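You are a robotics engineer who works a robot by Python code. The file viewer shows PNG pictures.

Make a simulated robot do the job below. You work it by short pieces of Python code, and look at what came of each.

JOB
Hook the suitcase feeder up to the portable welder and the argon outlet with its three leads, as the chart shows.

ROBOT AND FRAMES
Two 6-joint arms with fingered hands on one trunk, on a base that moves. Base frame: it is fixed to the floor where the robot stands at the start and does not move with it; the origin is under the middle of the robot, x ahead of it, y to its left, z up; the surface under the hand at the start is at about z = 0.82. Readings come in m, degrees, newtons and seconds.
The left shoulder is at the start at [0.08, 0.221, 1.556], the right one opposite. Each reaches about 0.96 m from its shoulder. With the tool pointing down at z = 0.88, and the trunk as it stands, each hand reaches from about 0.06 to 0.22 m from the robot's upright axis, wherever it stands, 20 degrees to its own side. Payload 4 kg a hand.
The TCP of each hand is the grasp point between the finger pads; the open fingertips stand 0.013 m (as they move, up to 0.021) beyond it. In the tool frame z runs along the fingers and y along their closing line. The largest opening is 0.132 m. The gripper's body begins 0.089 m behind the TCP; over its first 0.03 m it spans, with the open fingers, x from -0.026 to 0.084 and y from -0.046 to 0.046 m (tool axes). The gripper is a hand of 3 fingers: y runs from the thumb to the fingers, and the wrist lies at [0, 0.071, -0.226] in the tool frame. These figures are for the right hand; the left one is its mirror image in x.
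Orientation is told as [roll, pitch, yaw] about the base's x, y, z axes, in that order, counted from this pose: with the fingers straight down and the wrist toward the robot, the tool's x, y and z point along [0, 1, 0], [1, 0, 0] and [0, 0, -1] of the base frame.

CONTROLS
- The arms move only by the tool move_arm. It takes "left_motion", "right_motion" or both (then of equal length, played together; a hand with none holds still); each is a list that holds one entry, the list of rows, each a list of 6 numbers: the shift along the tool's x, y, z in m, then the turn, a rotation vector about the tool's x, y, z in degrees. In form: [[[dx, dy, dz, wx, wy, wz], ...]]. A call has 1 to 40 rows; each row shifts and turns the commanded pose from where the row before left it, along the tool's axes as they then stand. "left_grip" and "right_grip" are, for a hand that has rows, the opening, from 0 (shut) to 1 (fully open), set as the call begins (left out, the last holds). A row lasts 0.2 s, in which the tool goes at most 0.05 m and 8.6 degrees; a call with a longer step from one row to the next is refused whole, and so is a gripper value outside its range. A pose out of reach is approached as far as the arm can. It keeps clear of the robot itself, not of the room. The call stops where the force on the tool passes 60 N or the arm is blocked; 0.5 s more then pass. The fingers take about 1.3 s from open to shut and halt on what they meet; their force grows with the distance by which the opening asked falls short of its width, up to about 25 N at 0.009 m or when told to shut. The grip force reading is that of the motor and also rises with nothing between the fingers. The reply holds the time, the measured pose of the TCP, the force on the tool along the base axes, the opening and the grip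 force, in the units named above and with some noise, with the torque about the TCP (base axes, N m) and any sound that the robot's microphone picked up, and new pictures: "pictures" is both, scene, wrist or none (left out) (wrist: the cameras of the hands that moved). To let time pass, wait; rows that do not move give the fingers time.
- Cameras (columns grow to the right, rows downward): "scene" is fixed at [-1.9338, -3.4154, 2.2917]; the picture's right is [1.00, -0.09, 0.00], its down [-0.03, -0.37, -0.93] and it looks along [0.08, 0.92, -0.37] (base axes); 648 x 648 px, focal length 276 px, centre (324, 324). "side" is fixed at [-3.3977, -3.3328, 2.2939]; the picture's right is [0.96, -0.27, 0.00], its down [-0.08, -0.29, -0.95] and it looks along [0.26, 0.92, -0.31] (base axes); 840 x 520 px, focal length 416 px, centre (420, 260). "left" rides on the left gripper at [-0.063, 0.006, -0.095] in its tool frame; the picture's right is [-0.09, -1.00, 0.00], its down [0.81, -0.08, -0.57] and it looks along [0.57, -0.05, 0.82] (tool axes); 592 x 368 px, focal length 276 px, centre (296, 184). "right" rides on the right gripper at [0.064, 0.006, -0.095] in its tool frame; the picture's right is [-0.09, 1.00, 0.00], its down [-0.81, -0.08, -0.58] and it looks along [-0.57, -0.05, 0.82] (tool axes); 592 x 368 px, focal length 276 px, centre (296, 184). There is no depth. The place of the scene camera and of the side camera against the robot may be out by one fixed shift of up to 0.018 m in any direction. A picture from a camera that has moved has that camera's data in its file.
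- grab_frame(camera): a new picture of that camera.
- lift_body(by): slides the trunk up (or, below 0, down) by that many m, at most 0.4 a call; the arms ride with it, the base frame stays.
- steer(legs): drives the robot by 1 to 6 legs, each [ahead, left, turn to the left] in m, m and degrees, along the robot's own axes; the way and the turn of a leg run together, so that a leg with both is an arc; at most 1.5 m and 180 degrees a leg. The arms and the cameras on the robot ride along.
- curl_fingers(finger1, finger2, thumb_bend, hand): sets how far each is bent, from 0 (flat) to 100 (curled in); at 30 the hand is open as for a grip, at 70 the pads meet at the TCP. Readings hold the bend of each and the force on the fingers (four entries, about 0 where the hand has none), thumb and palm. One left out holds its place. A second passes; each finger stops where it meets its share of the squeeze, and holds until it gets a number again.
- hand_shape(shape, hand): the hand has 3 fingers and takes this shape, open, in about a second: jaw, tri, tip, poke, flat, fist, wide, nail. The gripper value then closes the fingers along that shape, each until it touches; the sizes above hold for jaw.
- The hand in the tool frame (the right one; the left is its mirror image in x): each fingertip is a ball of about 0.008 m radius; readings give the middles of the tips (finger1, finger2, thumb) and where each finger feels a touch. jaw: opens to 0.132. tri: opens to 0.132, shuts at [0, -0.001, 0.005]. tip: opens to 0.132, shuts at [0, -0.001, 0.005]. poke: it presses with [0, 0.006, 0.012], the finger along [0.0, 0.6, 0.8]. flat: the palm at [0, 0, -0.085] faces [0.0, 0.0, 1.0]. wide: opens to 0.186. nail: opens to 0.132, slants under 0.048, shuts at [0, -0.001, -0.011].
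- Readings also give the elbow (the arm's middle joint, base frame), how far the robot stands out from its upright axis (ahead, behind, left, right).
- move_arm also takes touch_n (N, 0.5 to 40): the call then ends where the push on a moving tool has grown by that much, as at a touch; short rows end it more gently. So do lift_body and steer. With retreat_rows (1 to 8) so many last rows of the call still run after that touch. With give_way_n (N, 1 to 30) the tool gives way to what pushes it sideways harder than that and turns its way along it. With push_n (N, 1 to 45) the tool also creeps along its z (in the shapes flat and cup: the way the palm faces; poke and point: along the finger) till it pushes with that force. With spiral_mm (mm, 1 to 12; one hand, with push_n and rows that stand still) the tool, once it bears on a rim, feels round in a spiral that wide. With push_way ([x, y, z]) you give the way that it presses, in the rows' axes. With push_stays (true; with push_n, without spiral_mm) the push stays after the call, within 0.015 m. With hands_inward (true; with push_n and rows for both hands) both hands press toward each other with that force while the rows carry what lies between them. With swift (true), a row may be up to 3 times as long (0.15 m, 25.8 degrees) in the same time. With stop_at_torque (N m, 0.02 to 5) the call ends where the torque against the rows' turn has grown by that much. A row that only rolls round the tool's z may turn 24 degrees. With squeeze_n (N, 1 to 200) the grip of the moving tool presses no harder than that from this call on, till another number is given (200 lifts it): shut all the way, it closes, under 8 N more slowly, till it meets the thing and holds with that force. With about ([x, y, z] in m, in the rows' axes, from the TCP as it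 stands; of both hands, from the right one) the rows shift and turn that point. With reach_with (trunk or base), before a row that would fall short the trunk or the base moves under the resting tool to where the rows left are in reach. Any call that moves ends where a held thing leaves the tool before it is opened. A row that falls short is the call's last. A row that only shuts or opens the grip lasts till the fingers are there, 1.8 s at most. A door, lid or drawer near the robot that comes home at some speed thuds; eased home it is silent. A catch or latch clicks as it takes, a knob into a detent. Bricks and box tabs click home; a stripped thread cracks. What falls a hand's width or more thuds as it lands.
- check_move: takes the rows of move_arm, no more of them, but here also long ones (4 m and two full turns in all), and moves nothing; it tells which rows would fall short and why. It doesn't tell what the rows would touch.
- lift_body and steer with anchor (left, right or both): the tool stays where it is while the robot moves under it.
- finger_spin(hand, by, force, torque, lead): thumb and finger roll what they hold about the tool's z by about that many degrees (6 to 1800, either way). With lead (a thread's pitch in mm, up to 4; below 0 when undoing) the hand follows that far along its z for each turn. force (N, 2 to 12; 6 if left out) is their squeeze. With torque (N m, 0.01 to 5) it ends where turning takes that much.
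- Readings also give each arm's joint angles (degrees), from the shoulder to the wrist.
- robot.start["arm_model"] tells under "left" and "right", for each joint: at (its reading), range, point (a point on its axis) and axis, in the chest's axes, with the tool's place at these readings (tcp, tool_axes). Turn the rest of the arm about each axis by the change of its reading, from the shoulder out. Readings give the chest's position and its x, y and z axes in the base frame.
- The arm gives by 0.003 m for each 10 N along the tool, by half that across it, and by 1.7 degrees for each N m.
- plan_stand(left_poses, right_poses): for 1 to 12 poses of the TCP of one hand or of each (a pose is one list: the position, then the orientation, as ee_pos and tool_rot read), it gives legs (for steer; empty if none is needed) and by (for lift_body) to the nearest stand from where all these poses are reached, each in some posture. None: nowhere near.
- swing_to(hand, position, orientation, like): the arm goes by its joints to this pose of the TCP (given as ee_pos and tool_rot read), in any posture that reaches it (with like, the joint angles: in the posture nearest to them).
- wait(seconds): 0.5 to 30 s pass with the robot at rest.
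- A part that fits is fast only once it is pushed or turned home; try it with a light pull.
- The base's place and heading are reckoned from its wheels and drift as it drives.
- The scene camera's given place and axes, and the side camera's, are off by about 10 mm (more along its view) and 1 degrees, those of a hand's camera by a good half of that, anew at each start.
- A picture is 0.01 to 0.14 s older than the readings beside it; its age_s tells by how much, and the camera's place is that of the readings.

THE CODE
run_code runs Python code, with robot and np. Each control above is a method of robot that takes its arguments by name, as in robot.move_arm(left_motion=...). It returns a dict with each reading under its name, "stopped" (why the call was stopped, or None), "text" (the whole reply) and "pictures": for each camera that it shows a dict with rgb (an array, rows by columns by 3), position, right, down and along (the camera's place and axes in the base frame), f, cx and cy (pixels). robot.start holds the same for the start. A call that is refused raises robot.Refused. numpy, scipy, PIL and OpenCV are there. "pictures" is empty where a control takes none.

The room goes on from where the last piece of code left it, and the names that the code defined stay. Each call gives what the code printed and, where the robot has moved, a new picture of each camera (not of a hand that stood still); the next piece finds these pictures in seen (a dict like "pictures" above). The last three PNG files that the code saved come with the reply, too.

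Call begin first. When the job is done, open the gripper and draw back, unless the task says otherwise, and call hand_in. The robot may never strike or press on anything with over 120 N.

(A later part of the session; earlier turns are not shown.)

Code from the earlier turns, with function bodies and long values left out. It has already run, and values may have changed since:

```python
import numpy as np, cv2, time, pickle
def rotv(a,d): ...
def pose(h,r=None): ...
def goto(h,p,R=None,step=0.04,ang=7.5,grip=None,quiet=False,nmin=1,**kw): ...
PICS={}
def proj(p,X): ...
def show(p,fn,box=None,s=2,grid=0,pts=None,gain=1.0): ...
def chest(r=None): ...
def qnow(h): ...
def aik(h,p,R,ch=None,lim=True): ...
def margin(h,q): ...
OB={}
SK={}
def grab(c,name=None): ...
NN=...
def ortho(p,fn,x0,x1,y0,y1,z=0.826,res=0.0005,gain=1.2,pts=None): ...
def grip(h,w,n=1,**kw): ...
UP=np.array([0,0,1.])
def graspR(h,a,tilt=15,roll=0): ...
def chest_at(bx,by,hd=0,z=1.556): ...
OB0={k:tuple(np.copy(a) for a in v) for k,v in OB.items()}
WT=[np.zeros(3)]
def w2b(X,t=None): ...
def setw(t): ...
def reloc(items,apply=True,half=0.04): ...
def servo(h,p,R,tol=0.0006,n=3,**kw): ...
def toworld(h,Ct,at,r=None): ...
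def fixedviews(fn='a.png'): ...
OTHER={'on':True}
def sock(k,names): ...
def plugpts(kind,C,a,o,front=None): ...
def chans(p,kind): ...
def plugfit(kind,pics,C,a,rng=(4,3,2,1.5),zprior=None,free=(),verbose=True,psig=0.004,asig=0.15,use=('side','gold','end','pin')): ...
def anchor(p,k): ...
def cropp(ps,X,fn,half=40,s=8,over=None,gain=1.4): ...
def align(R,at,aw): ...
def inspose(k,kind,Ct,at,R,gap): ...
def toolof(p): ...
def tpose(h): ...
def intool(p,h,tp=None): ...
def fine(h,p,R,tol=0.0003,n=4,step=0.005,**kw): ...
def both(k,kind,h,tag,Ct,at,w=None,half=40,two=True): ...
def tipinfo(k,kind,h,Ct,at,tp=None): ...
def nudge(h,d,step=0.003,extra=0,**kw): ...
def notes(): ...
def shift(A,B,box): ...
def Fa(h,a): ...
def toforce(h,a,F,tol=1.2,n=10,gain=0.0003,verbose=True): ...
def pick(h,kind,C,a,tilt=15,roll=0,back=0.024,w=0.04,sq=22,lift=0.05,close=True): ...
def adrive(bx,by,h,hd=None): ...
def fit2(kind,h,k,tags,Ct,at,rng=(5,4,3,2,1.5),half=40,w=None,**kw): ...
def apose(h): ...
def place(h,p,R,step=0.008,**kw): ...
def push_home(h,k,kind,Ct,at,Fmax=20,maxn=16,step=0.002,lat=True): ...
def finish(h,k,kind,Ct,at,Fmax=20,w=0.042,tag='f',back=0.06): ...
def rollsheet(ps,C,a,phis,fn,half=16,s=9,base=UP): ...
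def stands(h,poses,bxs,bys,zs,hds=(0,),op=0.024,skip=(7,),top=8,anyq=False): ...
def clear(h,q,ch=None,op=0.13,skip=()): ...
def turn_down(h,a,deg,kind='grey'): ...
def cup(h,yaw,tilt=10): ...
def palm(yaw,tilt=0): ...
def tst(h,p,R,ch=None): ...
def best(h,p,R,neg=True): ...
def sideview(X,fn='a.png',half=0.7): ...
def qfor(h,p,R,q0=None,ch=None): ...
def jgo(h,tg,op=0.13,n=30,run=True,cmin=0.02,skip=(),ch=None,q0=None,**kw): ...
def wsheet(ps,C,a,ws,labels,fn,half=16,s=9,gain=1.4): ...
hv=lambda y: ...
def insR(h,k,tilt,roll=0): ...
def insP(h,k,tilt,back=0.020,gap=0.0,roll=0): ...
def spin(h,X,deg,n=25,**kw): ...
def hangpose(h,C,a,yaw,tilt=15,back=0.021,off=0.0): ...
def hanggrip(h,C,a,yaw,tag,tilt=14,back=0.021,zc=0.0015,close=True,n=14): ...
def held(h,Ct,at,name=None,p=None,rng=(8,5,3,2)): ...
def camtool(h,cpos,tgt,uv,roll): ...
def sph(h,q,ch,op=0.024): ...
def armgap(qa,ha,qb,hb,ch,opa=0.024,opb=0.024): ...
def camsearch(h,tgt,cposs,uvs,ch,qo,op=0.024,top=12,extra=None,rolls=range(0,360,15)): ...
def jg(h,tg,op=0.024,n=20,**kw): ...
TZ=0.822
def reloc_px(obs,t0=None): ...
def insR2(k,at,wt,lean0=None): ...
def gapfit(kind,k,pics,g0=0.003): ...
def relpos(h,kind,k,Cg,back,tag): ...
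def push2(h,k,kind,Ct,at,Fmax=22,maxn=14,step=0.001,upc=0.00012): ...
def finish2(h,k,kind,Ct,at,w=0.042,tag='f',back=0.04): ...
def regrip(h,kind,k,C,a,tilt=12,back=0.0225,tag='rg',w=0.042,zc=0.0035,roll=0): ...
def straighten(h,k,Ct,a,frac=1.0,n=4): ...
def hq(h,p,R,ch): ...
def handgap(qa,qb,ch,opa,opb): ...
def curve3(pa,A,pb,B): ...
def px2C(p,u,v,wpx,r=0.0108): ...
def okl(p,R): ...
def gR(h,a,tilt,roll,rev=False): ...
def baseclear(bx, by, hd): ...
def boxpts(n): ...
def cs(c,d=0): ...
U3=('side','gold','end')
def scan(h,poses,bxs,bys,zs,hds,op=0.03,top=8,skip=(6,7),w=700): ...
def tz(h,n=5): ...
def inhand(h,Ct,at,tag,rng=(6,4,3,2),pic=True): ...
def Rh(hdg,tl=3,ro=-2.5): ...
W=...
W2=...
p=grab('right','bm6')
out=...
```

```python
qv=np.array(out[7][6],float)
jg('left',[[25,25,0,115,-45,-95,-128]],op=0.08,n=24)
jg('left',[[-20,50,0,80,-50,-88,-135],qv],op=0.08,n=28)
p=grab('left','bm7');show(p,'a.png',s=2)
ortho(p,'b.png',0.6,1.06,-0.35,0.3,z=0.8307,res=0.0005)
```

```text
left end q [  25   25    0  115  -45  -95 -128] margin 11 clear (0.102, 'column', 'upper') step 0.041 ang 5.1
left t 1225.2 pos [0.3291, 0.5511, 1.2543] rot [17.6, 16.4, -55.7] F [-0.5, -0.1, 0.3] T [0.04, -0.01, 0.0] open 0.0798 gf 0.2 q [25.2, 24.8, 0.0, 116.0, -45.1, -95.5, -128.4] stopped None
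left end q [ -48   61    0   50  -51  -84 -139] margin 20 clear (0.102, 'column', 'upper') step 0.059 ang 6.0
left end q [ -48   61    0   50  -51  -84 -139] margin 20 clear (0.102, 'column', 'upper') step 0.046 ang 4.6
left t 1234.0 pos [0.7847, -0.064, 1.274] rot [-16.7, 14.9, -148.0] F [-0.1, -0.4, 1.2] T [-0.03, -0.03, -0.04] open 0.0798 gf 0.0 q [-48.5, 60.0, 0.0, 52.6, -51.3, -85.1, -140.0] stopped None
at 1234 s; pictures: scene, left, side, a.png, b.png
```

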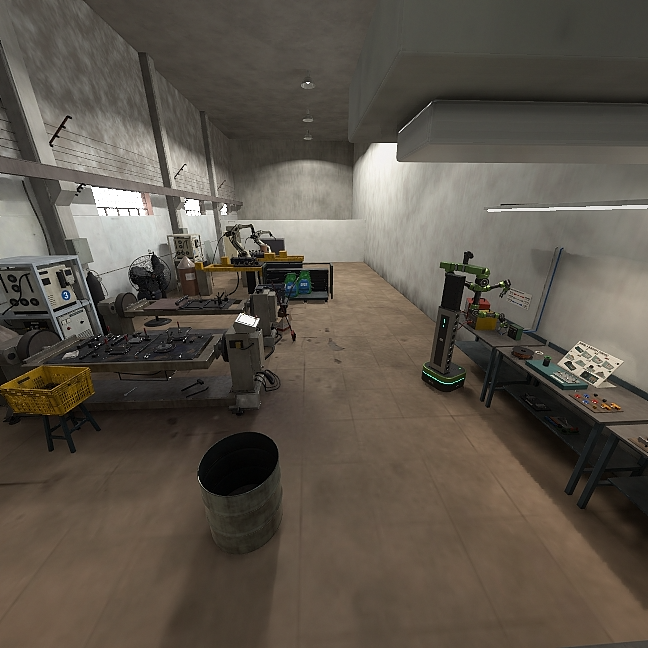

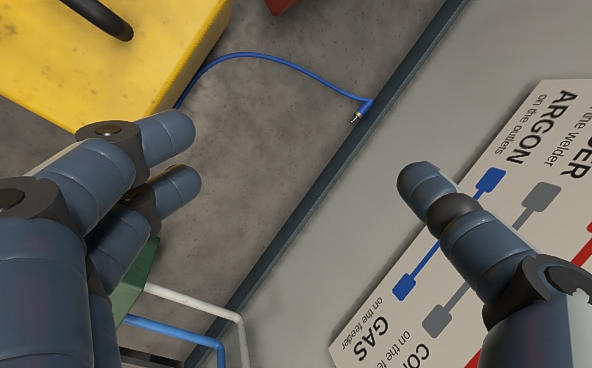

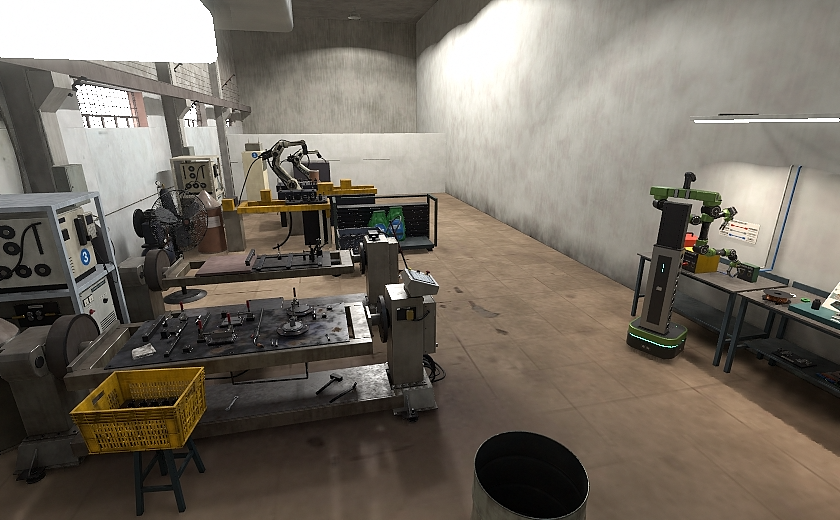

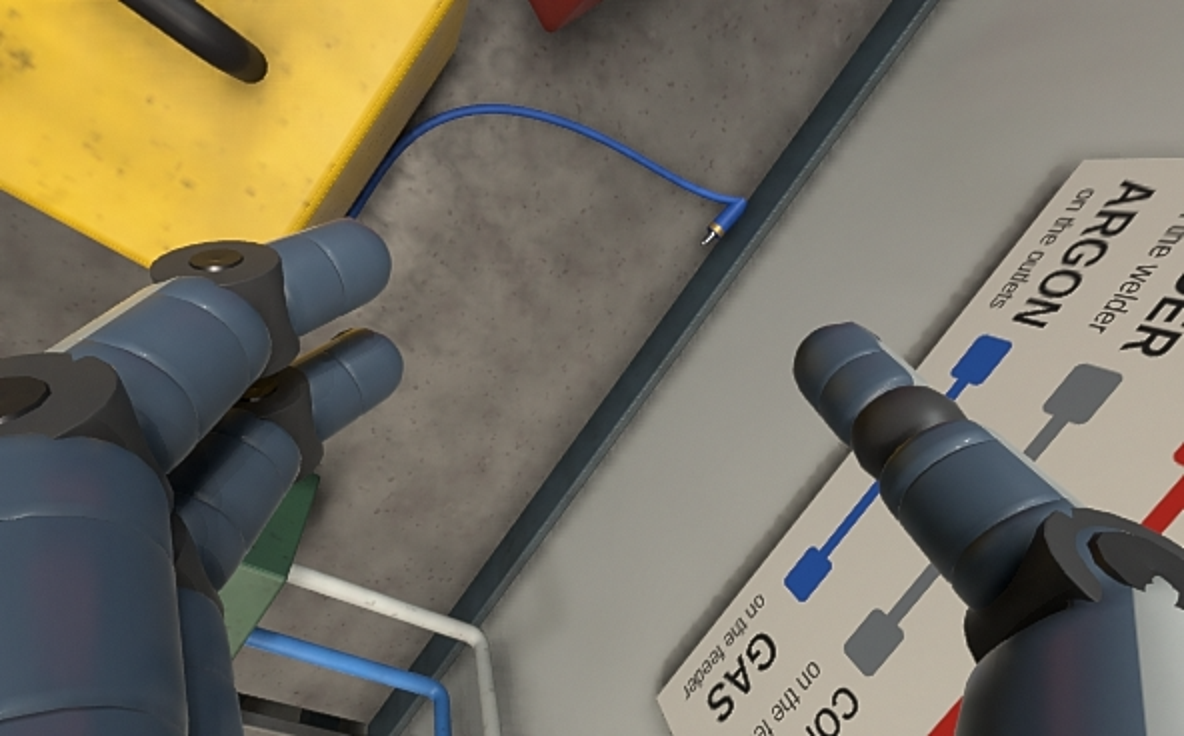

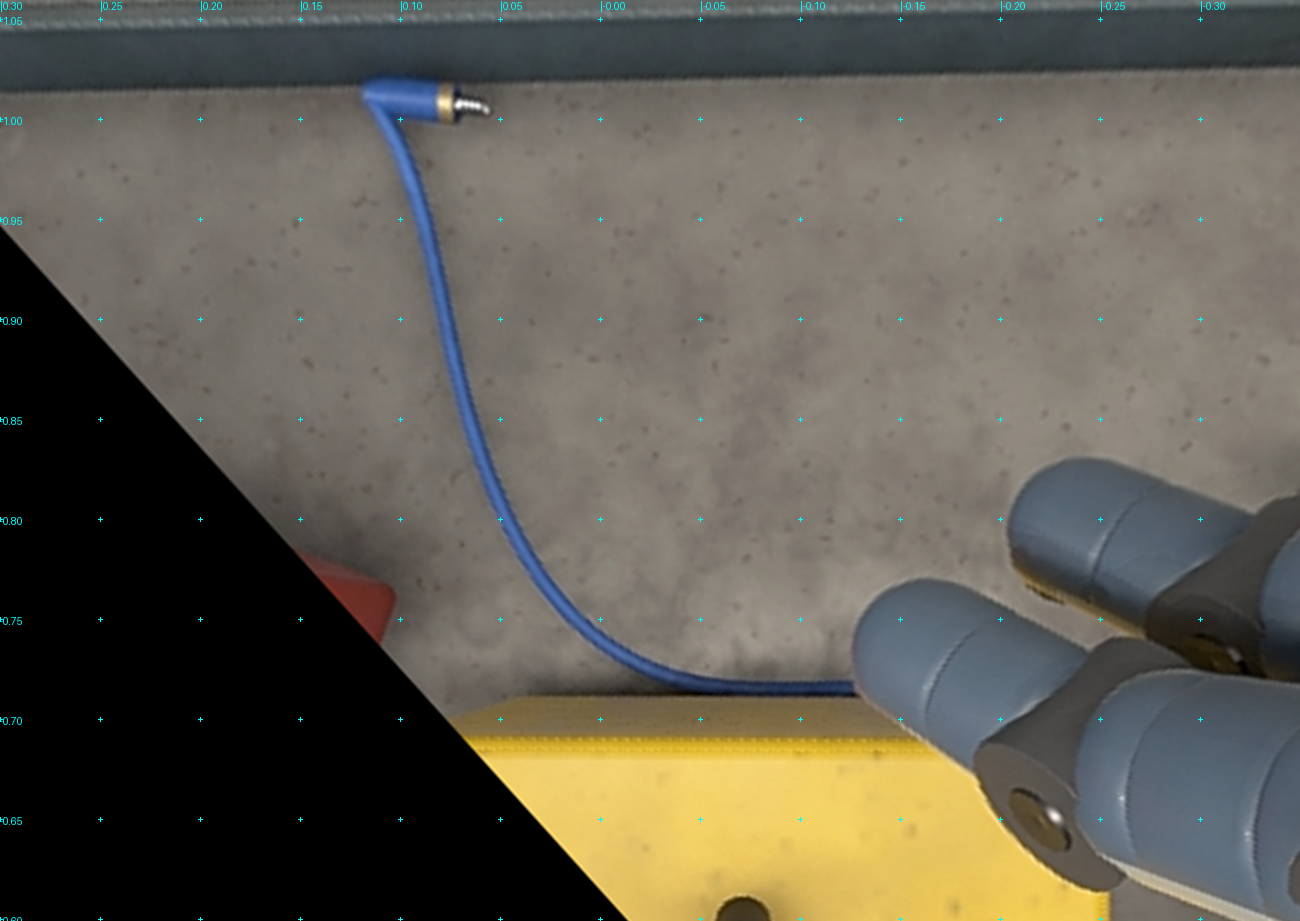

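```python
OTHER['on']=False
for cc in((0.885,-0.01),(0.85,-0.045),(0.82,-0.08),(0.79,-0.11)):
  for hg in (45,):
    R=graspR('right',rotv(UP,hg)@[1,0,0],4,0);print(cc,hg)
    scan('right',[(np.r_[cc,0.835],R),(np.r_[cc,0.88],R)],[0.1,0.15,0.2],[-0.3,-0.2,-0.1],[1.45,1.5,1.55],(0,14,28),top=3)
OTHER['on']=True
p=PICS['bm7'];ortho(p,'a.png',0.3,1.06,-0.9,0.2,z=0.8307,res=0.001) if False else None
sideview(np.array([0.55,-0.7,0.82]),'a.png',0.4)
```

```text
(0.885, -0.01) 45
   (7.7, (0.2, -0.2, 1.45, 28), (0.011, 'yelh', 'fore'), 0.059, [[-13, 41, 0, 32, -42, -72, -80], [-13, 37, 0, 48, -40, -80, -87]])
   (1.4, (0.2, -0.1, 1.5, 28), (0.002, 'yelh', 'fore'), 0.053, [[-5, 29, 0, 45, -42, -67, -86], [-5, 26, 0, 58, -40, -74, -93]])
   (0.7, (0.2, -0.1, 1.45, 14), (0.001, 'yelh', 'fore'), 0.082, [[-19, 40, 0, 35, -42, -68, -86], [-19, 36, 0, 49, -40, -76, -94]])
(0.85, -0.045) 45
   (13.4, (0.15, -0.1, 1.55, 28), (0.02, 'yel', 'wrist'), 0.103, [[0, 40, 0, 15, -51, -51, -73], [0, 28, 0, 45, -42, -64, -89]])
   (2.8, (0.2, -0.2, 1.45, 14), (0.004, 'yelh', 'fore'), 0.088, [[-26, 45, 0, 25, -43, -69, -78], [-26, 39, 0, 44, -40, -79, -87]])
   (0.7, (0.2, -0.2, 1.5, 28), (0.001, 'yelh', 'fore'), 0.059, [[-12, 32, 0, 40, -43, -70, -79], [-12, 28, 0, 55, -41, -78, -86]])
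(0.82, -0.08) 45
   (-4.2, (0.15, -0.3, 1.45, 28), (-0.006, 'yel', 'wrist'), 0.114, [[-16, 46, 0, 23, -43, -71, -74], [-16, 39, 0, 44, -41, -81, -84]])
   (-4.2, (0.2, -0.3, 1.5, 28), (-0.006, 'yel', 'wrist'), 0.064, [[-19, 41, 0, 23, -44, -69, -68], [-19, 33, 0, 45, -41, -80, -78]])
   (-4.2, (0.2, -0.2, 1.55, 28), (-0.006, 'yel', 'wrist'), 0.059, [[-12, 26, 0, 41, -44, -66, -76], [-12, 21, 0, 56, -41, -74, -84]])
(0.79, -0.11) 45
   (-19.6, (0.1, -0.3, 1.45, 28), (-0.028, 'yel', 'wrist'), 0.164, [[-12, 43, 0, 29, -42, -70, -79], [-12, 38, 0, 46, -40, -79, -87]])
   (-19.6, (0.15, -0.3, 1.45, 28), (-0.028, 'yel', 'wrist'), 0.114, [[-16, 31, 0, 50, -41, -79, -83], [-16, 29, 0, 61, -40, -86, -88]])
   (-19.6, (0.15, -0.3, 1.5, 28), (-0.028, 'yel', 'wrist'), 0.114, [[-16, 37, 0, 30, -43, -69, -73], [-16, 32, 0, 48, -41, -79, -82]])
at 1234 s; pictures: a.png
```

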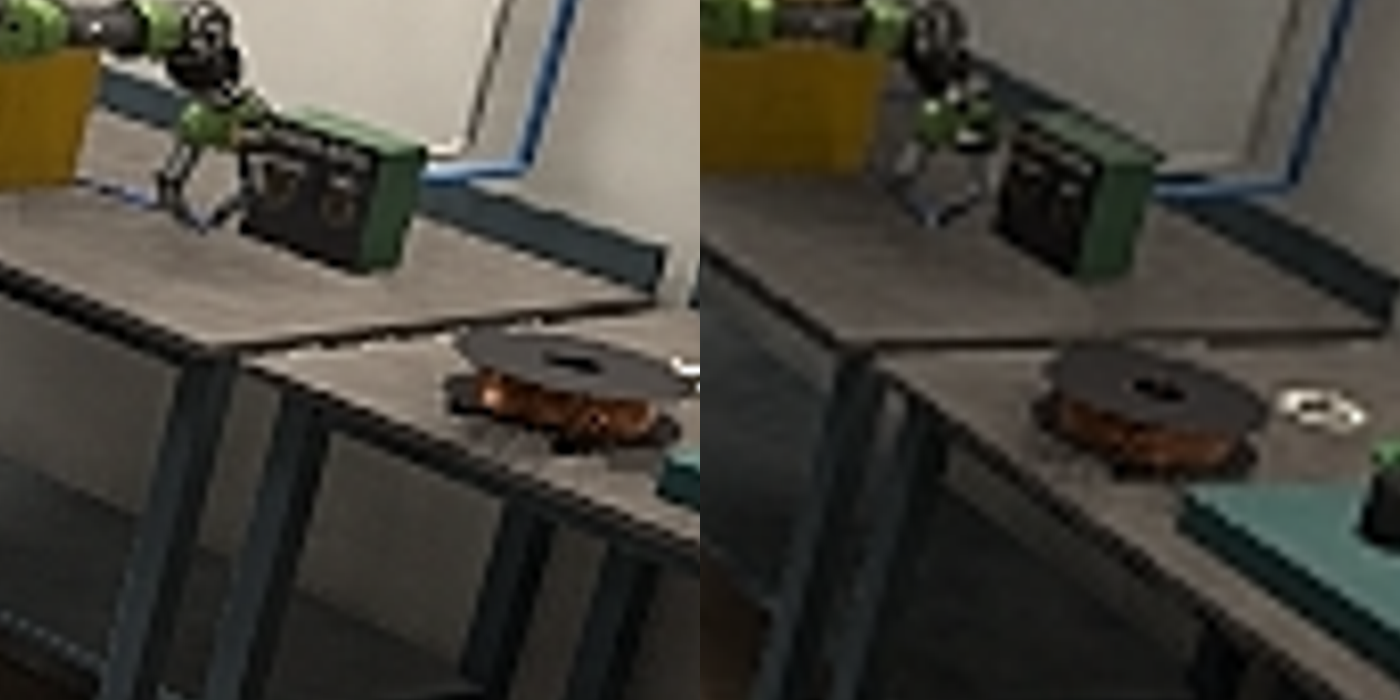

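```python
W3=[(np.array([0.625,-0.46,0.858]),Rh(-125)),(np.array([0.56,-0.54,0.856]),Rh(-143))]
jg('right',W3,op=0.014,n=24,skip=(6,7),cmin=0.015);tz('right',3)
p=grab('left','bm8');ortho(p,'a.png',0.6,1.06,-0.35,0.3,z=0.8307,res=0.0006)
W3=[(np.array([0.49,-0.60,0.856]),Rh(-160))]
jg('right',W3,op=0.014,n=18,skip=(6,7),cmin=0.015);tz('right',3)
p=grab('left','bm9');ortho(p,'b.png',0.6,1.06,-0.35,0.3,z=0.8307,res=0.0006)
```

```text
right end q [  59  -14    0   99  -20  -52 -151] margin 18 clear (0.041, 'grn', 'palm') step 0.014 ang 2.3
right t 1239.6 pos [0.5603, -0.5375, 0.8569] rot [3.1, -2.2, 127.1] F [-0.5, -0.4, -1.2] T [0.0, 0.01, 0.01] open 0.0141 gf 15.9 q [58.4, -13.9, 0.0, 99.4, -20.0, -52.2, -151.3] stopped None
touch z [5.3 6.  5.1] open 0.0141
right end q [  74  -15    0  100  -21  -52 -149] margin 21 clear (0.051, 'column', 'upper') step 0.010 ang 1.8
right t 1244.3 pos [0.4886, -0.5992, 0.856] rot [2.9, -2.5, 110.0] F [-1.1, -0.3, -0.8] T [0.01, 0.0, 0.01] open 0.0141 gf 16.3 q [74.5, -14.8, 0.0, 99.8, -20.3, -52.2, -150.1] stopped None
touch z [5.  5.9 4.9] open 0.0141
at 1245 s; pictures: scene, right, side, a.png, b.png
```

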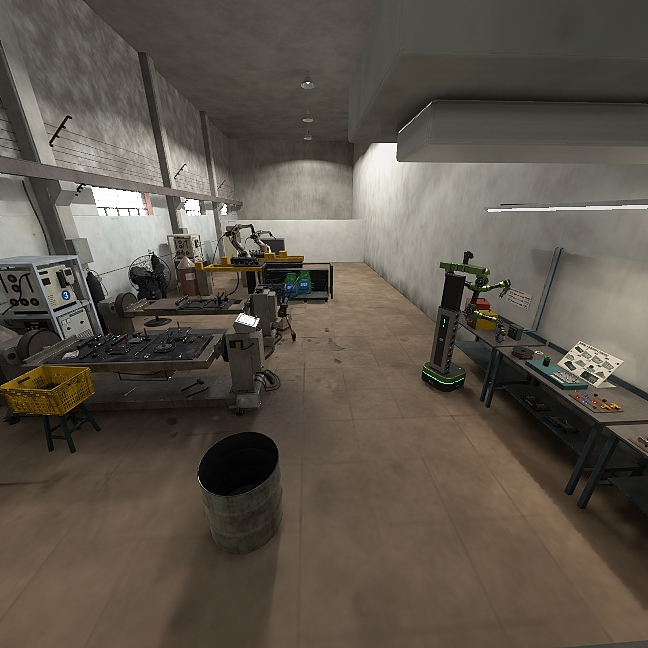

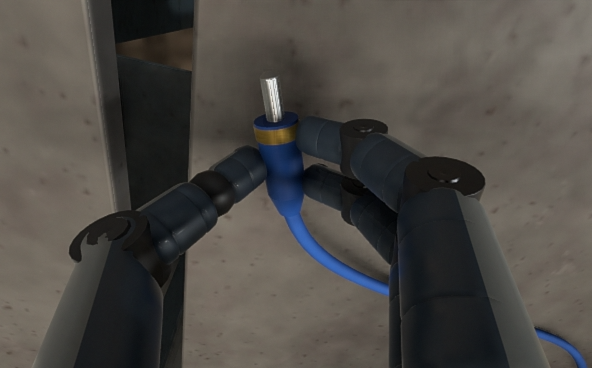

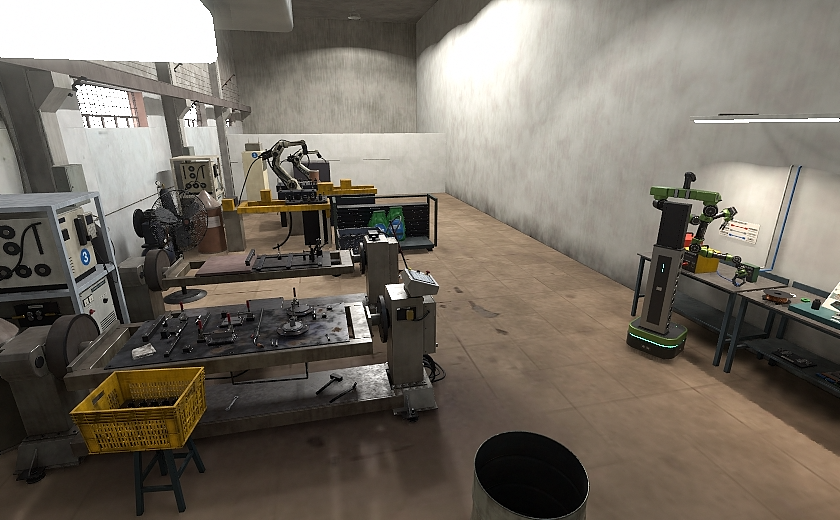

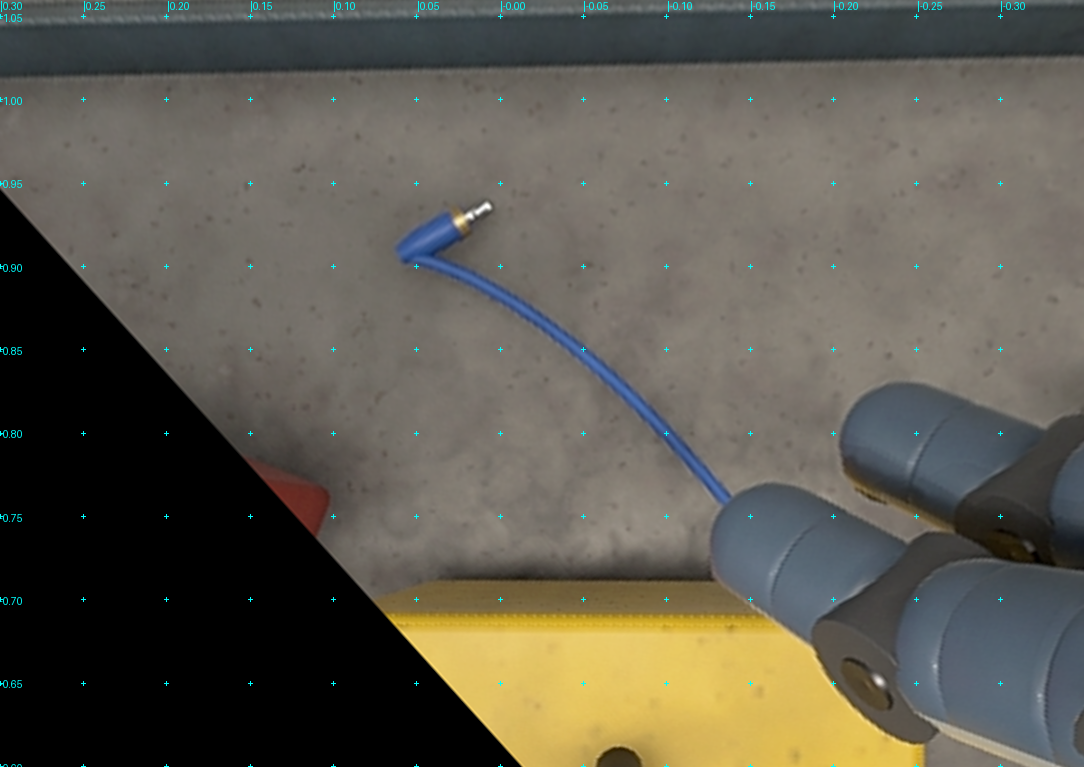

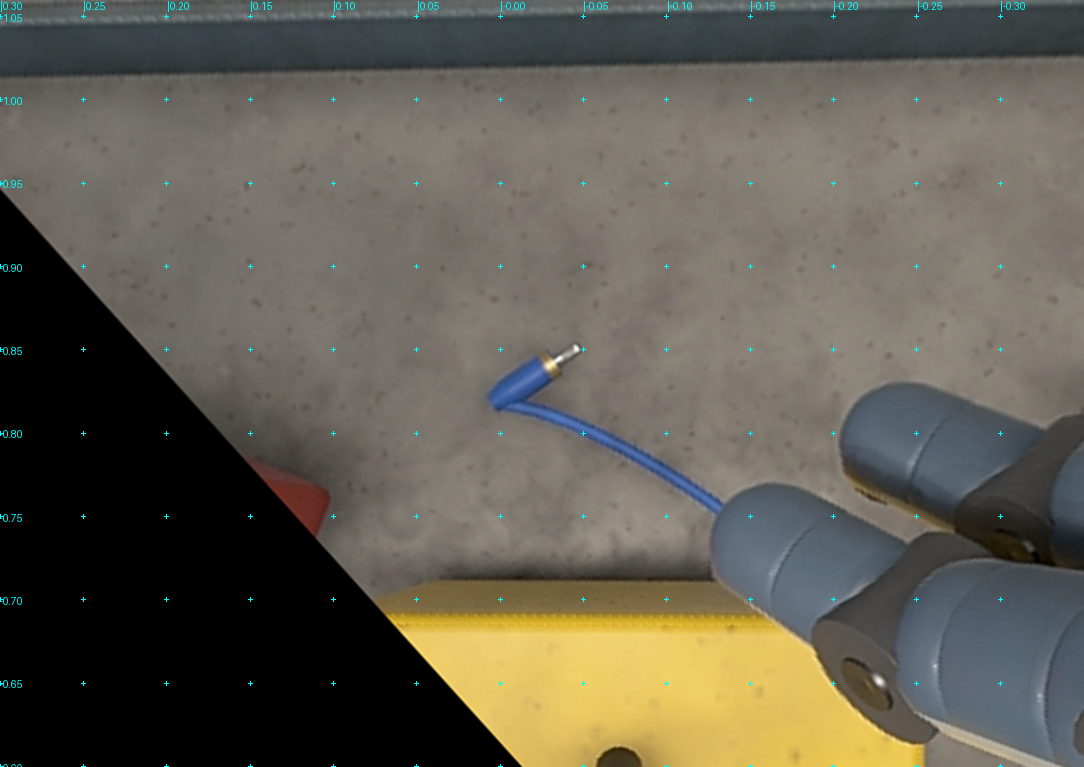

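```python
OTHER['on']=False
PA=np.array([0.54,-0.53,0.836])
def dirh(hg): return rotv(UP,hg)@np.array([1.,0,0])
rows=[]
for hg in(-110,-100):
 for bx in(-0.1,-0.05,0,0.04):
  for by in(-0.62,-0.55,-0.48,-0.41):
   for hd in(-15,0,14,28):
    for z in(1.45,1.52):
      ch=chest_at(bx,by,hd,z);sc=99;qs=[];cl=(9,)
      for h,p_,R_ in(('right',PA,Rh(hg)),('left',PA,graspR('left',dirh(hg),4,0)),('left',SK['ARGON']+NN['ARGON']*0.024+[0,0,0.005],graspR('left',-NN['ARGON'],10,0)),('left',np.array([0.62,-0.47,0.9]),graspR('left',dirh(-30),4,0))):
        S=[q for q in aik(h,p_,R_,ch) if q[5]<0]
        if not S: sc=-999;break
        q=max(S,key=lambda q:margin(h,q));c_=clear(h,q,ch,0.02,(4,6,7));cl=min(cl,c_);sc=min(sc,margin(h,q),c_[0]*700);qs.append(np.round(q).astype(int).tolist())
      if sc>0: rows.append((round(float(sc),1),hg,(bx,by,z,hd),cl,qs))
rows.sort(key=lambda t:-t[0])
for r_ in rows[:10]: print(r_)
OTHER['on']=True
```

```text
(25.5, -100, (0.04, -0.48, 1.52, -15), (0.051, 'grn', 'flange'), [[-41, 16, 0, 62, -30, -52, -132], [-21, 0, 0, 82, -19, -46, -144], [-6, 30, 0, 51, -40, -89, -61], [-16, 13, 0, 77, -40, -88, -87]])
(25.3, -100, (0.04, -0.41, 1.52, -15), (0.051, 'grn', 'flange'), [[-33, 12, 0, 68, -25, -49, -142], [-29, 7, 0, 74, -25, -47, -133], [-12, 37, 0, 38, -39, -89, -53], [-23, 20, 0, 67, -40, -90, -79]])
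(24.3, -100, (0, -0.48, 1.52, -15), (0.051, 'grn', 'flange'), [[-39, 24, 0, 51, -30, -47, -132], [-18, 5, 0, 76, -17, -44, -148], [-4, 41, 0, 31, -41, -82, -57], [-14, 19, 0, 68, -40, -84, -87]])
(23.8, -110, (0.04, -0.41, 1.52, -15), (0.051, 'grn', 'flange'), [[-34, 13, 0, 67, -30, -54, -130], [-27, 6, 0, 75, -16, -43, -148], [-12, 37, 0, 38, -39, -89, -53], [-23, 20, 0, 67, -40, -90, -79]])
(22.1, -100, (0.04, -0.48, 1.45, 0), (0.051, 'grn', 'flange'), [[-28, 4, 0, 89, -26, -66, -138], [-35, 7, 0, 85, -15, -55, -149], [-21, 41, 0, 43, -40, -93, -63], [-31, 23, 0, 75, -40, -93, -92]])
(20.1, -100, (0, -0.48, 1.45, -15), (0.051, 'grn', 'flange'), [[-39, 20, 0, 68, -25, -60, -140], [-18, 3, 0, 90, -14, -56, -152], [-4, 35, 0, 54, -41, -95, -68], [-14, 18, 0, 81, -40, -93, -95]])
(19.9, -100, (0, -0.41, 1.45, -15), (0.051, 'grn', 'flange'), [[-31, 16, 0, 74, -21, -58, -149], [-25, 10, 0, 82, -19, -56, -143], [-10, 42, 0, 41, -40, -95, -59], [-20, 25, 0, 72, -40, -95, -87]])
(17.1, -110, (0.04, -0.41, 1.45, 0), (0.051, 'grn', 'flange'), [[-20, 1, 0, 93, -27, -68, -137], [-40, 14, 0, 76, -12, -52, -154], [-27, 54, 0, 19, -39, -87, -51], [-37, 30, 0, 63, -40, -94, -84]])
(17.1, -100, (0.04, -0.41, 1.45, 0), (0.051, 'grn', 'flange'), [[-19, 0, 0, 94, -21, -63, -148], [-42, 14, 0, 76, -21, -55, -140], [-27, 54, 0, 19, -39, -87, -51], [-37, 30, 0, 63, -40, -94, -84]])
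(16.4, -100, (-0.05, -0.48, 1.45, -15), (0.051, 'grn', 'flange'), [[-37, 29, 0, 54, -26, -54, -140], [-14, 10, 0, 82, -12, -53, -156], [-3, 50, 0, 25, -41, -84, -60], [-11, 26, 0, 70, -40, -89, -94]])
at 1245 s; pictures: none, as the robot has not moved
```

```python
jg('right',[(np.array([0.53,-0.55,0.858]),Rh(-135))],op=0.014,n=18,skip=(6,7),cmin=0.015);tz('right',2)
p=grab('left','bn1');ortho(p,'a.png',0.6,1.06,-0.35,0.3,z=0.8307,res=0.0006)
jg('left',[[-20,45,0,85,-48,-88,-135],[15,18,0,120,-40,-95,-125]],op=0.08,n=30)
adrive(0.0,-0.43,'right');tz('right',2)
adrive(0.02,-0.47,'right',hd=-15);tz('right',2)
sideview(np.array([0.4,-0.45,0.85]),'b.png',0.6)
```

```text
right end q [  65  -17    0  102   -9  -48 -170] margin 2 clear (0.036, 'column', 'upper') step 0.007 ang 2.6
right t 1249.0 pos [0.5308, -0.5516, 0.8586] rot [2.9, -2.6, 134.5] F [0.5, -0.9, 0.0] T [-0.01, 0.03, 0.01] open 0.0141 gf 16.0 q [66.0, -16.7, 0.0, 101.9, -8.8, -48.5, -170.2] stopped None
touch z [5.2 5.6 4.6] open 0.0141
left end q [  15   18    0  120  -40  -95 -125] margin 20 clear (0.102, 'column', 'upper') step 0.047 ang 4.9
left t 1256.7 pos [0.4064, 0.4643, 1.2153] rot [19.2, 11.7, -67.8] F [0.0, 0.2, 0.0] T [-0.01, -0.02, 0.01] open 0.0798 gf 0.2 q [14.7, 18.0, 0.0, 120.5, -40.1, -95.6, -125.1] stopped None
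base [0.0004, -0.423, 28.1] None
right t 1262.9 pos [0.5359, -0.54, 0.8598] rot [2.9, -2.6, 134.9] F [-0.7, -1.2, -0.1] T [-0.01, -0.01, -0.02] open 0.0141 gf 16.0 q [12.4, -6.6, 0.0, 93.0, -35.4, -71.7, -113.2] stopped None
touch z [4.9 5.8 5.2] open 0.0141
base [0.0219, -0.4744, -15.9] None
right t 1271.3 pos [0.535, -0.5483, 0.8583] rot [3.1, -2.6, 134.0] F [-0.4, 0.7, -0.8] T [-0.07, 0.01, -0.02] open 0.0141 gf 16.1 q [-40.3, 21.9, 0.0, 57.0, -38.2, -71.6, -100.6] stopped None
touch z [4.7 6.  5. ] open 0.0141
at 1273 s; pictures: scene, right, left, side, a.png, b.png
```

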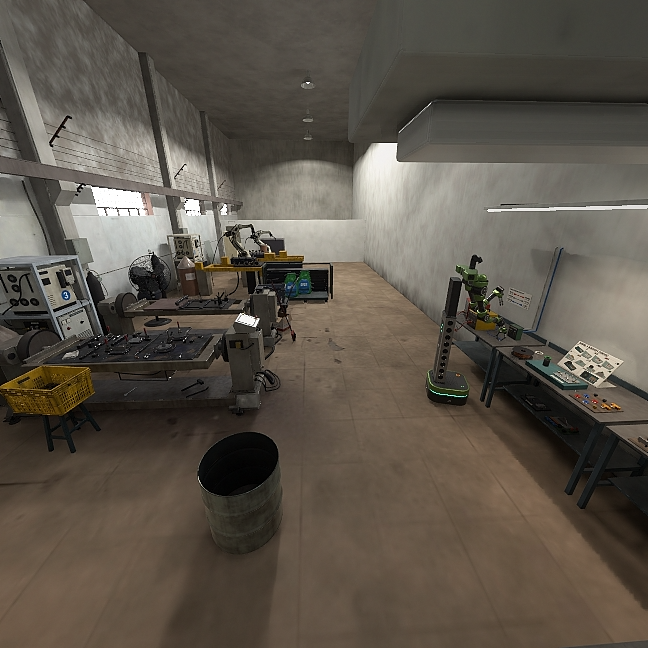

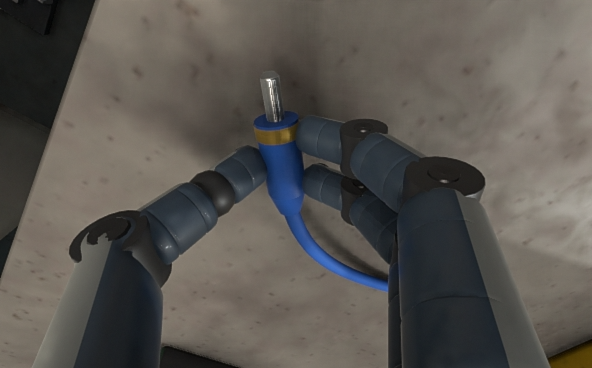

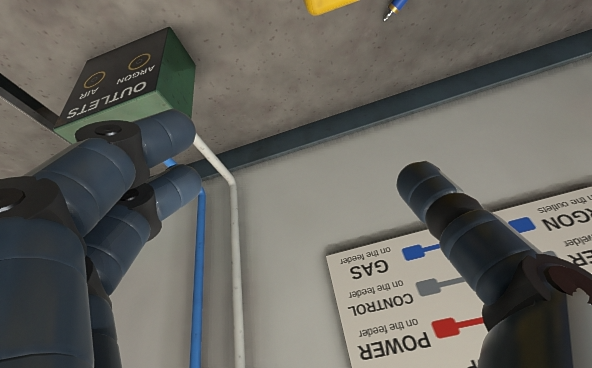

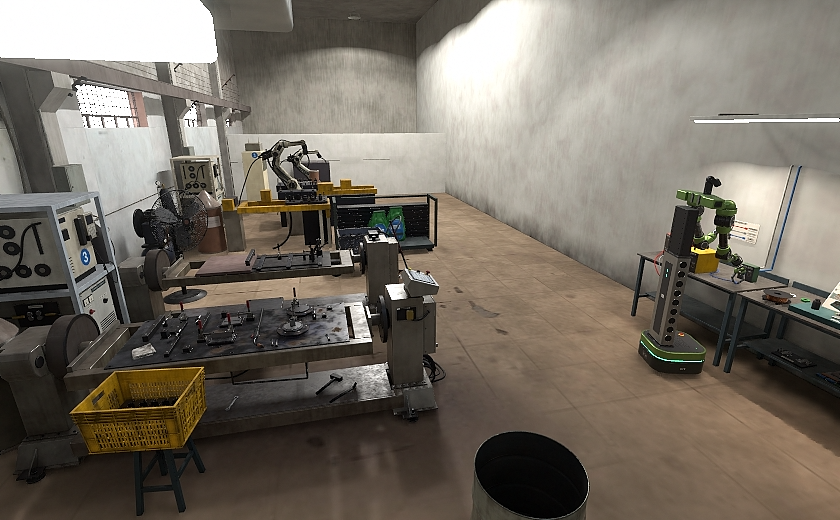

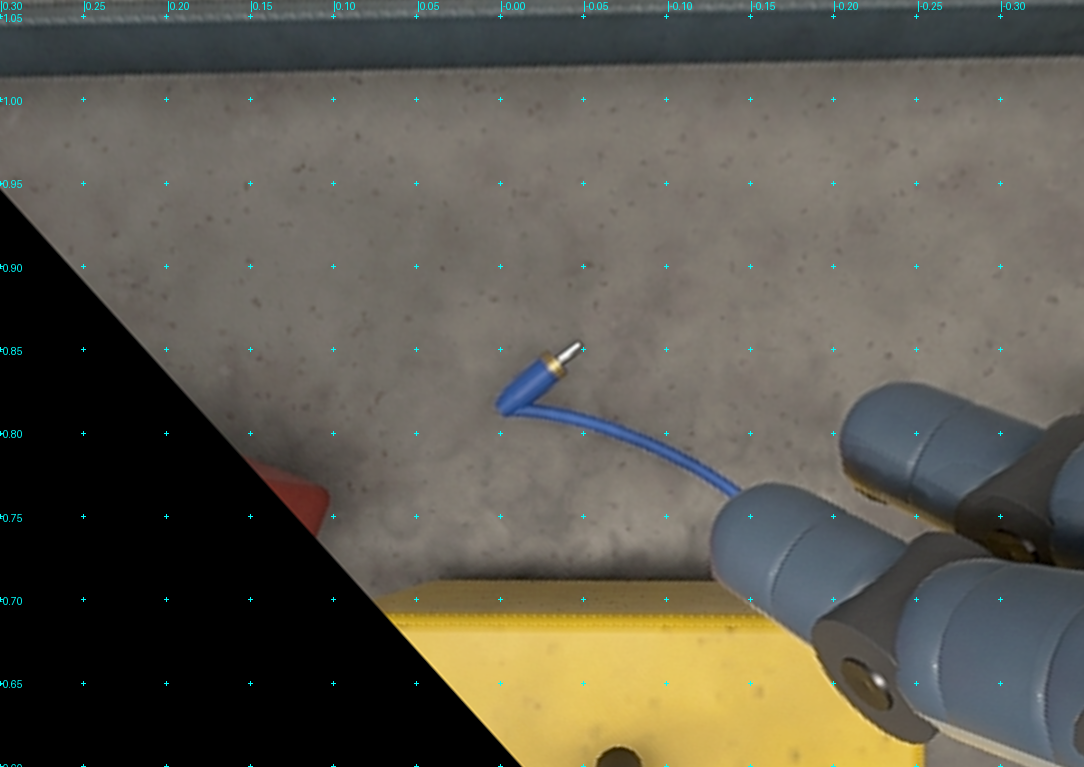

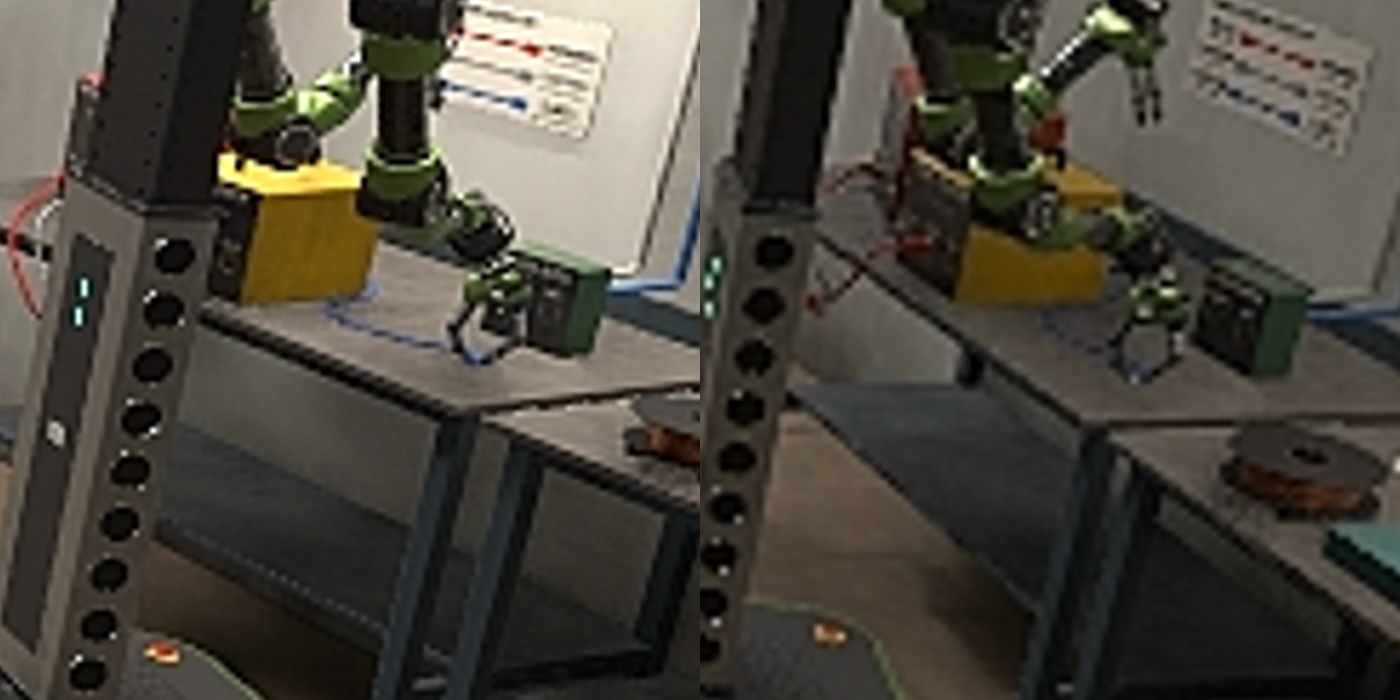

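```python
p=grab('left','bn2');print(proj(p,SK['ARGON']),proj(p,SK['AIR']))
reloc([('bn2',['ARGON','AIR'])]);print(SK['ARGON'])
jg('right',[(np.array([0.54,-0.535,0.852]),Rh(-110,3,0)),(np.array([0.55,-0.52,0.846]),Rh(-80,3,0))],op=0.014,n=20,skip=(6,7),cmin=0.015);tz('right',2)
pp,RR=pose('right');r=goto('right',[pp[0],pp[1],0.832],step=0.002,touch_n=2.0);notes()
grip('right',0.032,squeeze_n=200);pp,RR=pose('right');goto('right',pp+[0,0,0.05],step=0.012)
p=grab('right','bn3');show(p,'a.png',s=2)
```

```text
[136.4405  59.4173] [91.7789 77.982 ]
bn2 ARGON r 0.015 s 2790 off mm [-0.1  6.3  9.3]
bn2 AIR r 0.0155 s 2657 off mm [-0.1  7.1  8. ]
world shift mm [14.254 40.893] deg 2.8762225295761996 res px [-0.1 -0.1  0.1  0.1]
[ 0.756  -0.4056  0.8954]
right end q [ -39   17    0   61  -16  -40 -160] margin 12 clear (0.103, 'column', 'upper') step 0.004 ang 5.6
right t 1277.0 pos [0.5495, -0.5218, 0.8458] rot [2.9, 0.3, -170.2] F [-1.1, -0.2, -0.4] T [0.01, 0.01, 0.01] open 0.0142 gf 16.0 q [-38.8, 16.7, 0.0, 62.0, -16.6, -40.6, -158.9] stopped None
touch z [4.6 6.3 4.8] open 0.0142
right t 1279.6 pos [0.5496, -0.5214, 0.8359] rot [2.9, 0.3, -170.2] F [-0.3, 0.2, 0.3] T [0.03, 0.01, -0.01] open 0.0141 gf 16.4 q [-38.8, 17.2, 0.0, 59.4, -17.2, -38.7, -158.1] stopped stopped in row 7 (right hand): the force on the tool changed by as much as was asked; the commanded pose now lies on the row's line, as far along as the tool got
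["stopped in row 7 (right hand): the force on the tool changed by as much as was asked; the commanded pose now lies on the row's line, as far along as the tool got"]
right t 1282.4 pos [0.5505, -0.5191, 0.8849] rot [2.9, 0.3, -170.2] F [-0.4, -0.2, 0.6] T [-0.01, 0.02, 0.01] open 0.0328 gf 0.0 q [-38.9, 15.0, 0.0, 71.1, -14.6, -47.7, -161.6] stopped None
at 1282 s; pictures: scene, right, side, a.png
```

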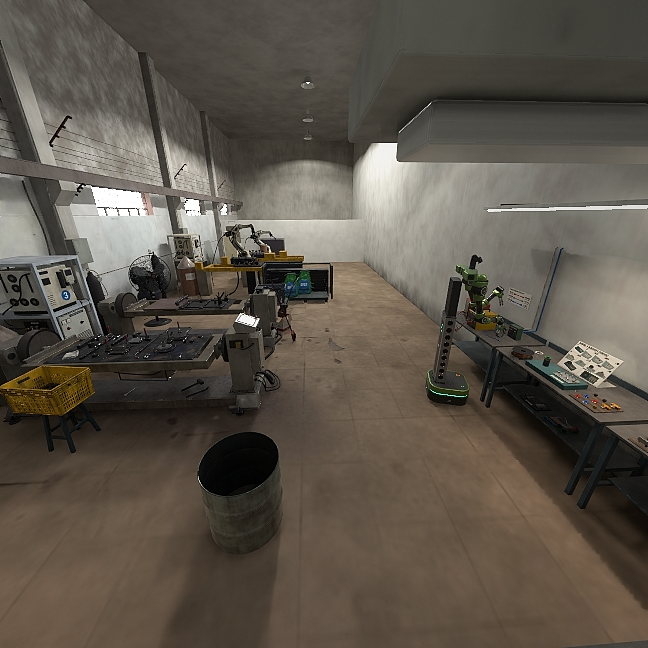

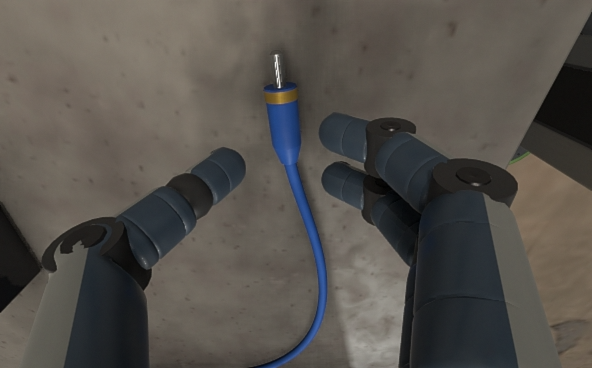

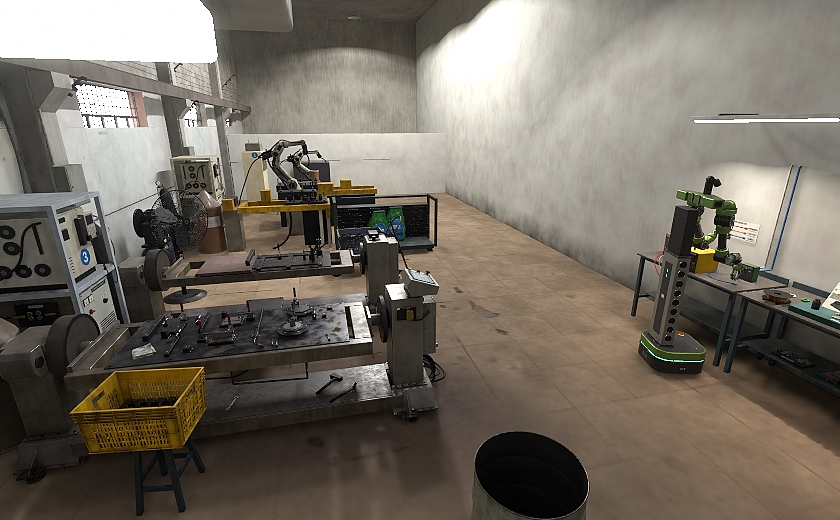

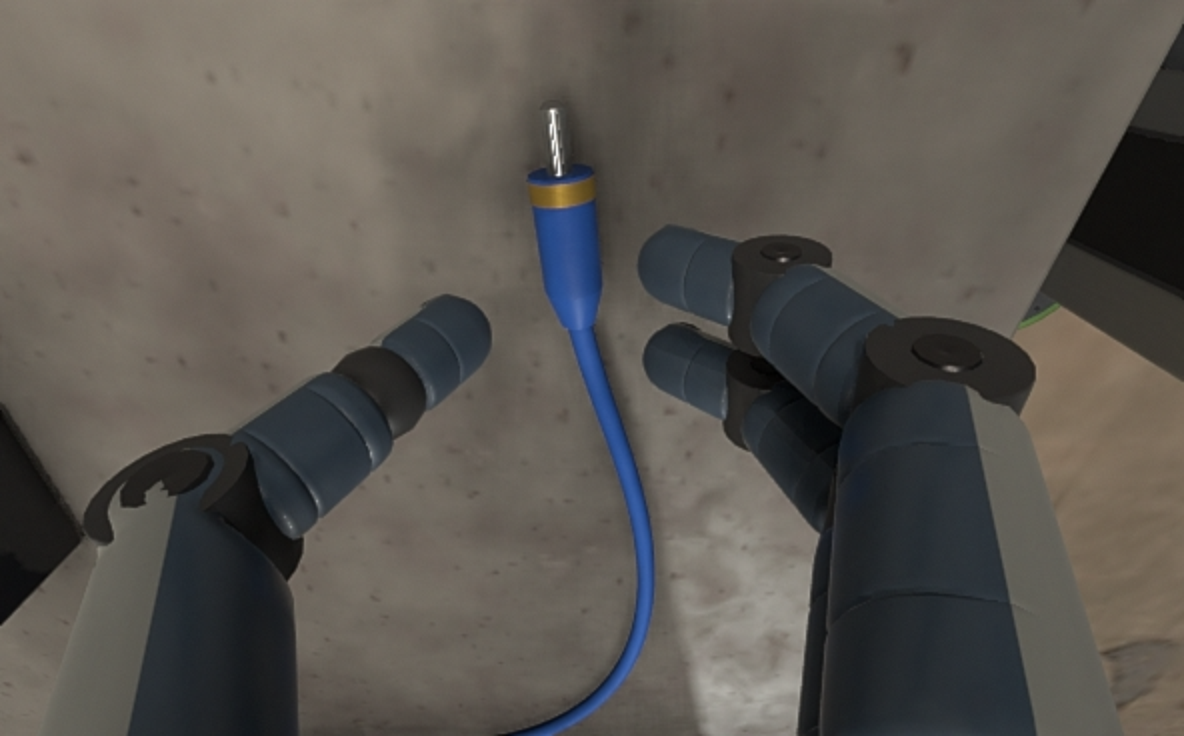

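```python
CA,aA=plugfit('blue',[PICS['bn3']],np.array([0.553,-0.54,0.8307]),dirh(-84),rng=(10,6,4,3,2),zprior=TZ+0.0087,use=U3)
def b2w(X):
    t=WT[0];return rotv(UP,-np.degrees(t[2]))@(np.array(X)-w2b(np.zeros(3)))
for n_,c_,hf_ in(('nb',[0.72,-1.3,0.8],[0.33,0.62,0.02]),('spool',[0.6,-0.97,0.86],[0.14,0.14,0.05])):
    OB0[n_]=(b2w(c_),np.array(hf_),rotv(UP,-2));
setw(WT[0]);print(OB['spool'])
k='ARGON';RL=graspR('left',-NN[k],5,0);qins=qfor('left',SK[k]+NN[k]*0.03+[0,0,0.005],RL);print(np.round(qins),clear('left',qins,None,0.014,(7,)))
qp=qfor('left',CA-aA*0.022+[0,0,0.005],graspR('left',aA*[1,1,0],4,0));print(np.round(qp))
out=camsearch('right',SK[k]+NN[k]*0.01,[(0.68,-0.66,0.95),(0.66,-0.66,0.93),(0.68,-0.70,0.97),(0.70,-0.68,0.95),(0.64,-0.64,0.96)],[(296,80),(180,80),(410,70),(296,150)],chest(),[qins],op=0.08,top=12,rolls=range(0,360,20))
```

```text
blue C [ 0.5545 -0.5406  0.8306] a [ 0.1668 -0.9856  0.0259] n [54] med px 0.16 sd mm [0.08 0.24 0.5 ] deg [0.3 1.4] {}
(array([ 0.6 , -0.97,  0.86]), array([0.14, 0.14, 0.05]), array([[ 0.9999, -0.0153,  0.    ],
       [ 0.0153,  0.9999,  0.    ],
       [ 0.    ,  0.    ,  1.    ]]))
[ -4.  38.   0.  36. -39. -87. -61.] (0.005, 'grn', 'knuckle')
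[ -21.    4.    0.   76.  -32.  -53. -119.]
(np.float64(37.9), (0.68, -0.7, 0.97), (296, 150), 160, (0.063, 'grn', 'tip'), np.float64(0.107), [-12, 30, 0, 40, 95, -33, 117]) [ 0.71 -0.59  0.95] x [ 0.24 -0.72 -0.65] z [ 0.33  0.69 -0.64]
(np.float64(31.7), (0.68, -0.7, 0.97), (410, 70), 160, (0.07, 'grn', 'tip'), np.float64(0.098), [-12, 29, 0, 39, 132, -27, 103]) [ 0.74 -0.6   0.99] x [ 0.1  -0.5  -0.86] z [ 0.57  0.74 -0.36]
(np.float64(31.4), (0.68, -0.7, 0.97), (296, 150), 140, (0.06, 'grn', 'tip'), np.float64(0.099), [-11, 30, 0, 33, 120, -46, 79]) [ 0.7  -0.59  0.95] x [ 0.49 -0.73 -0.48] z [ 0.47  0.68 -0.56]
(np.float64(26.4), (0.68, -0.7, 0.97), (296, 80), 160, (0.067, 'grn', 'tip'), np.float64(0.101), [-9, 35, 0, 28, 109, -47, 110]) [ 0.7  -0.59  0.98] x [ 0.31 -0.54 -0.79] z [ 0.28  0.84 -0.46]
(np.float64(24.2), (0.64, -0.64, 0.96), (296, 80), 140, (0.048, 'grn', 'tip'), np.float64(0.061), [-18, 21, 0, 44, 135, -42, 77]) [ 0.67 -0.53  0.96] x [ 0.46 -0.66 -0.59] z [ 0.52  0.74 -0.42]
(np.float64(24.0), (0.66, -0.66, 0.93), (296, 150), 180, (0.036, 'grn', 'tip'), np.float64(0.07), [-16, 36, 0, 26, 94, -25, 135]) [ 0.7  -0.55  0.92] x [-0.1  -0.58 -0.81] z [ 0.26  0.77 -0.59]
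(23.8, (0.64, -0.64, 0.96), (296, 80), 160, (0.034, 'grn', 'tip'), np.float64(0.062), [-18, 21, 0, 51, 117, -26, 110]) [ 0.68 -0.53  0.97] x [ 0.19 -0.59 -0.78] z [ 0.45  0.76 -0.47]
(np.float64(23.5), (0.64, -0.64, 0.96), (410, 70), 200, (0.035, 'grn', 'tip'), np.float64(0.059), [-20, 28, 0, 48, -6, -25, -95]) [ 0.73 -0.57  0.95] x [-0.6  -0.22 -0.77] z [ 0.51  0.64 -0.58]
(np.float64(23.4), (0.68, -0.7, 0.97), (410, 70), 200, (0.059, 'grn', 'tip'), np.float64(0.097), [-13, 42, 0, 25, 38, -21, -148]) [ 0.76 -0.62  0.96] x [-0.54 -0.33 -0.77] z [ 0.37  0.73 -0.57]
(23.1, (0.66, -0.66, 0.93), (296, 150), 160, (0.033, 'grn', 'tip'), np.float64(0.075), [-16, 30, 0, 31, 125, -31, 93]) [ 0.7  -0.55  0.92] x [ 0.18 -0.67 -0.72] z [ 0.42  0.72 -0.56]
(np.float64(23.0), (0.68, -0.7, 0.97), (296, 80), 180, (0.068, 'grn', 'tip'), np.float64(0.104), [-9, 40, 0, 25, 92, -39, 139]) [ 0.71 -0.59  0.98] x [-0.01 -0.49 -0.87] z [ 0.2   0.85 -0.48]
(np.float64(22.7), (0.64, -0.64, 0.96), (296, 80), 120, (0.066, 'grn', 'tip'), np.float64(0.058), [-17, 28, 0, 25, 140, -65, 52]) [ 0.66 -0.53  0.95] x [ 0.66 -0.68 -0.33] z [ 0.58  0.73 -0.36]
at 1282 s; pictures: none, as the robot has not moved
```

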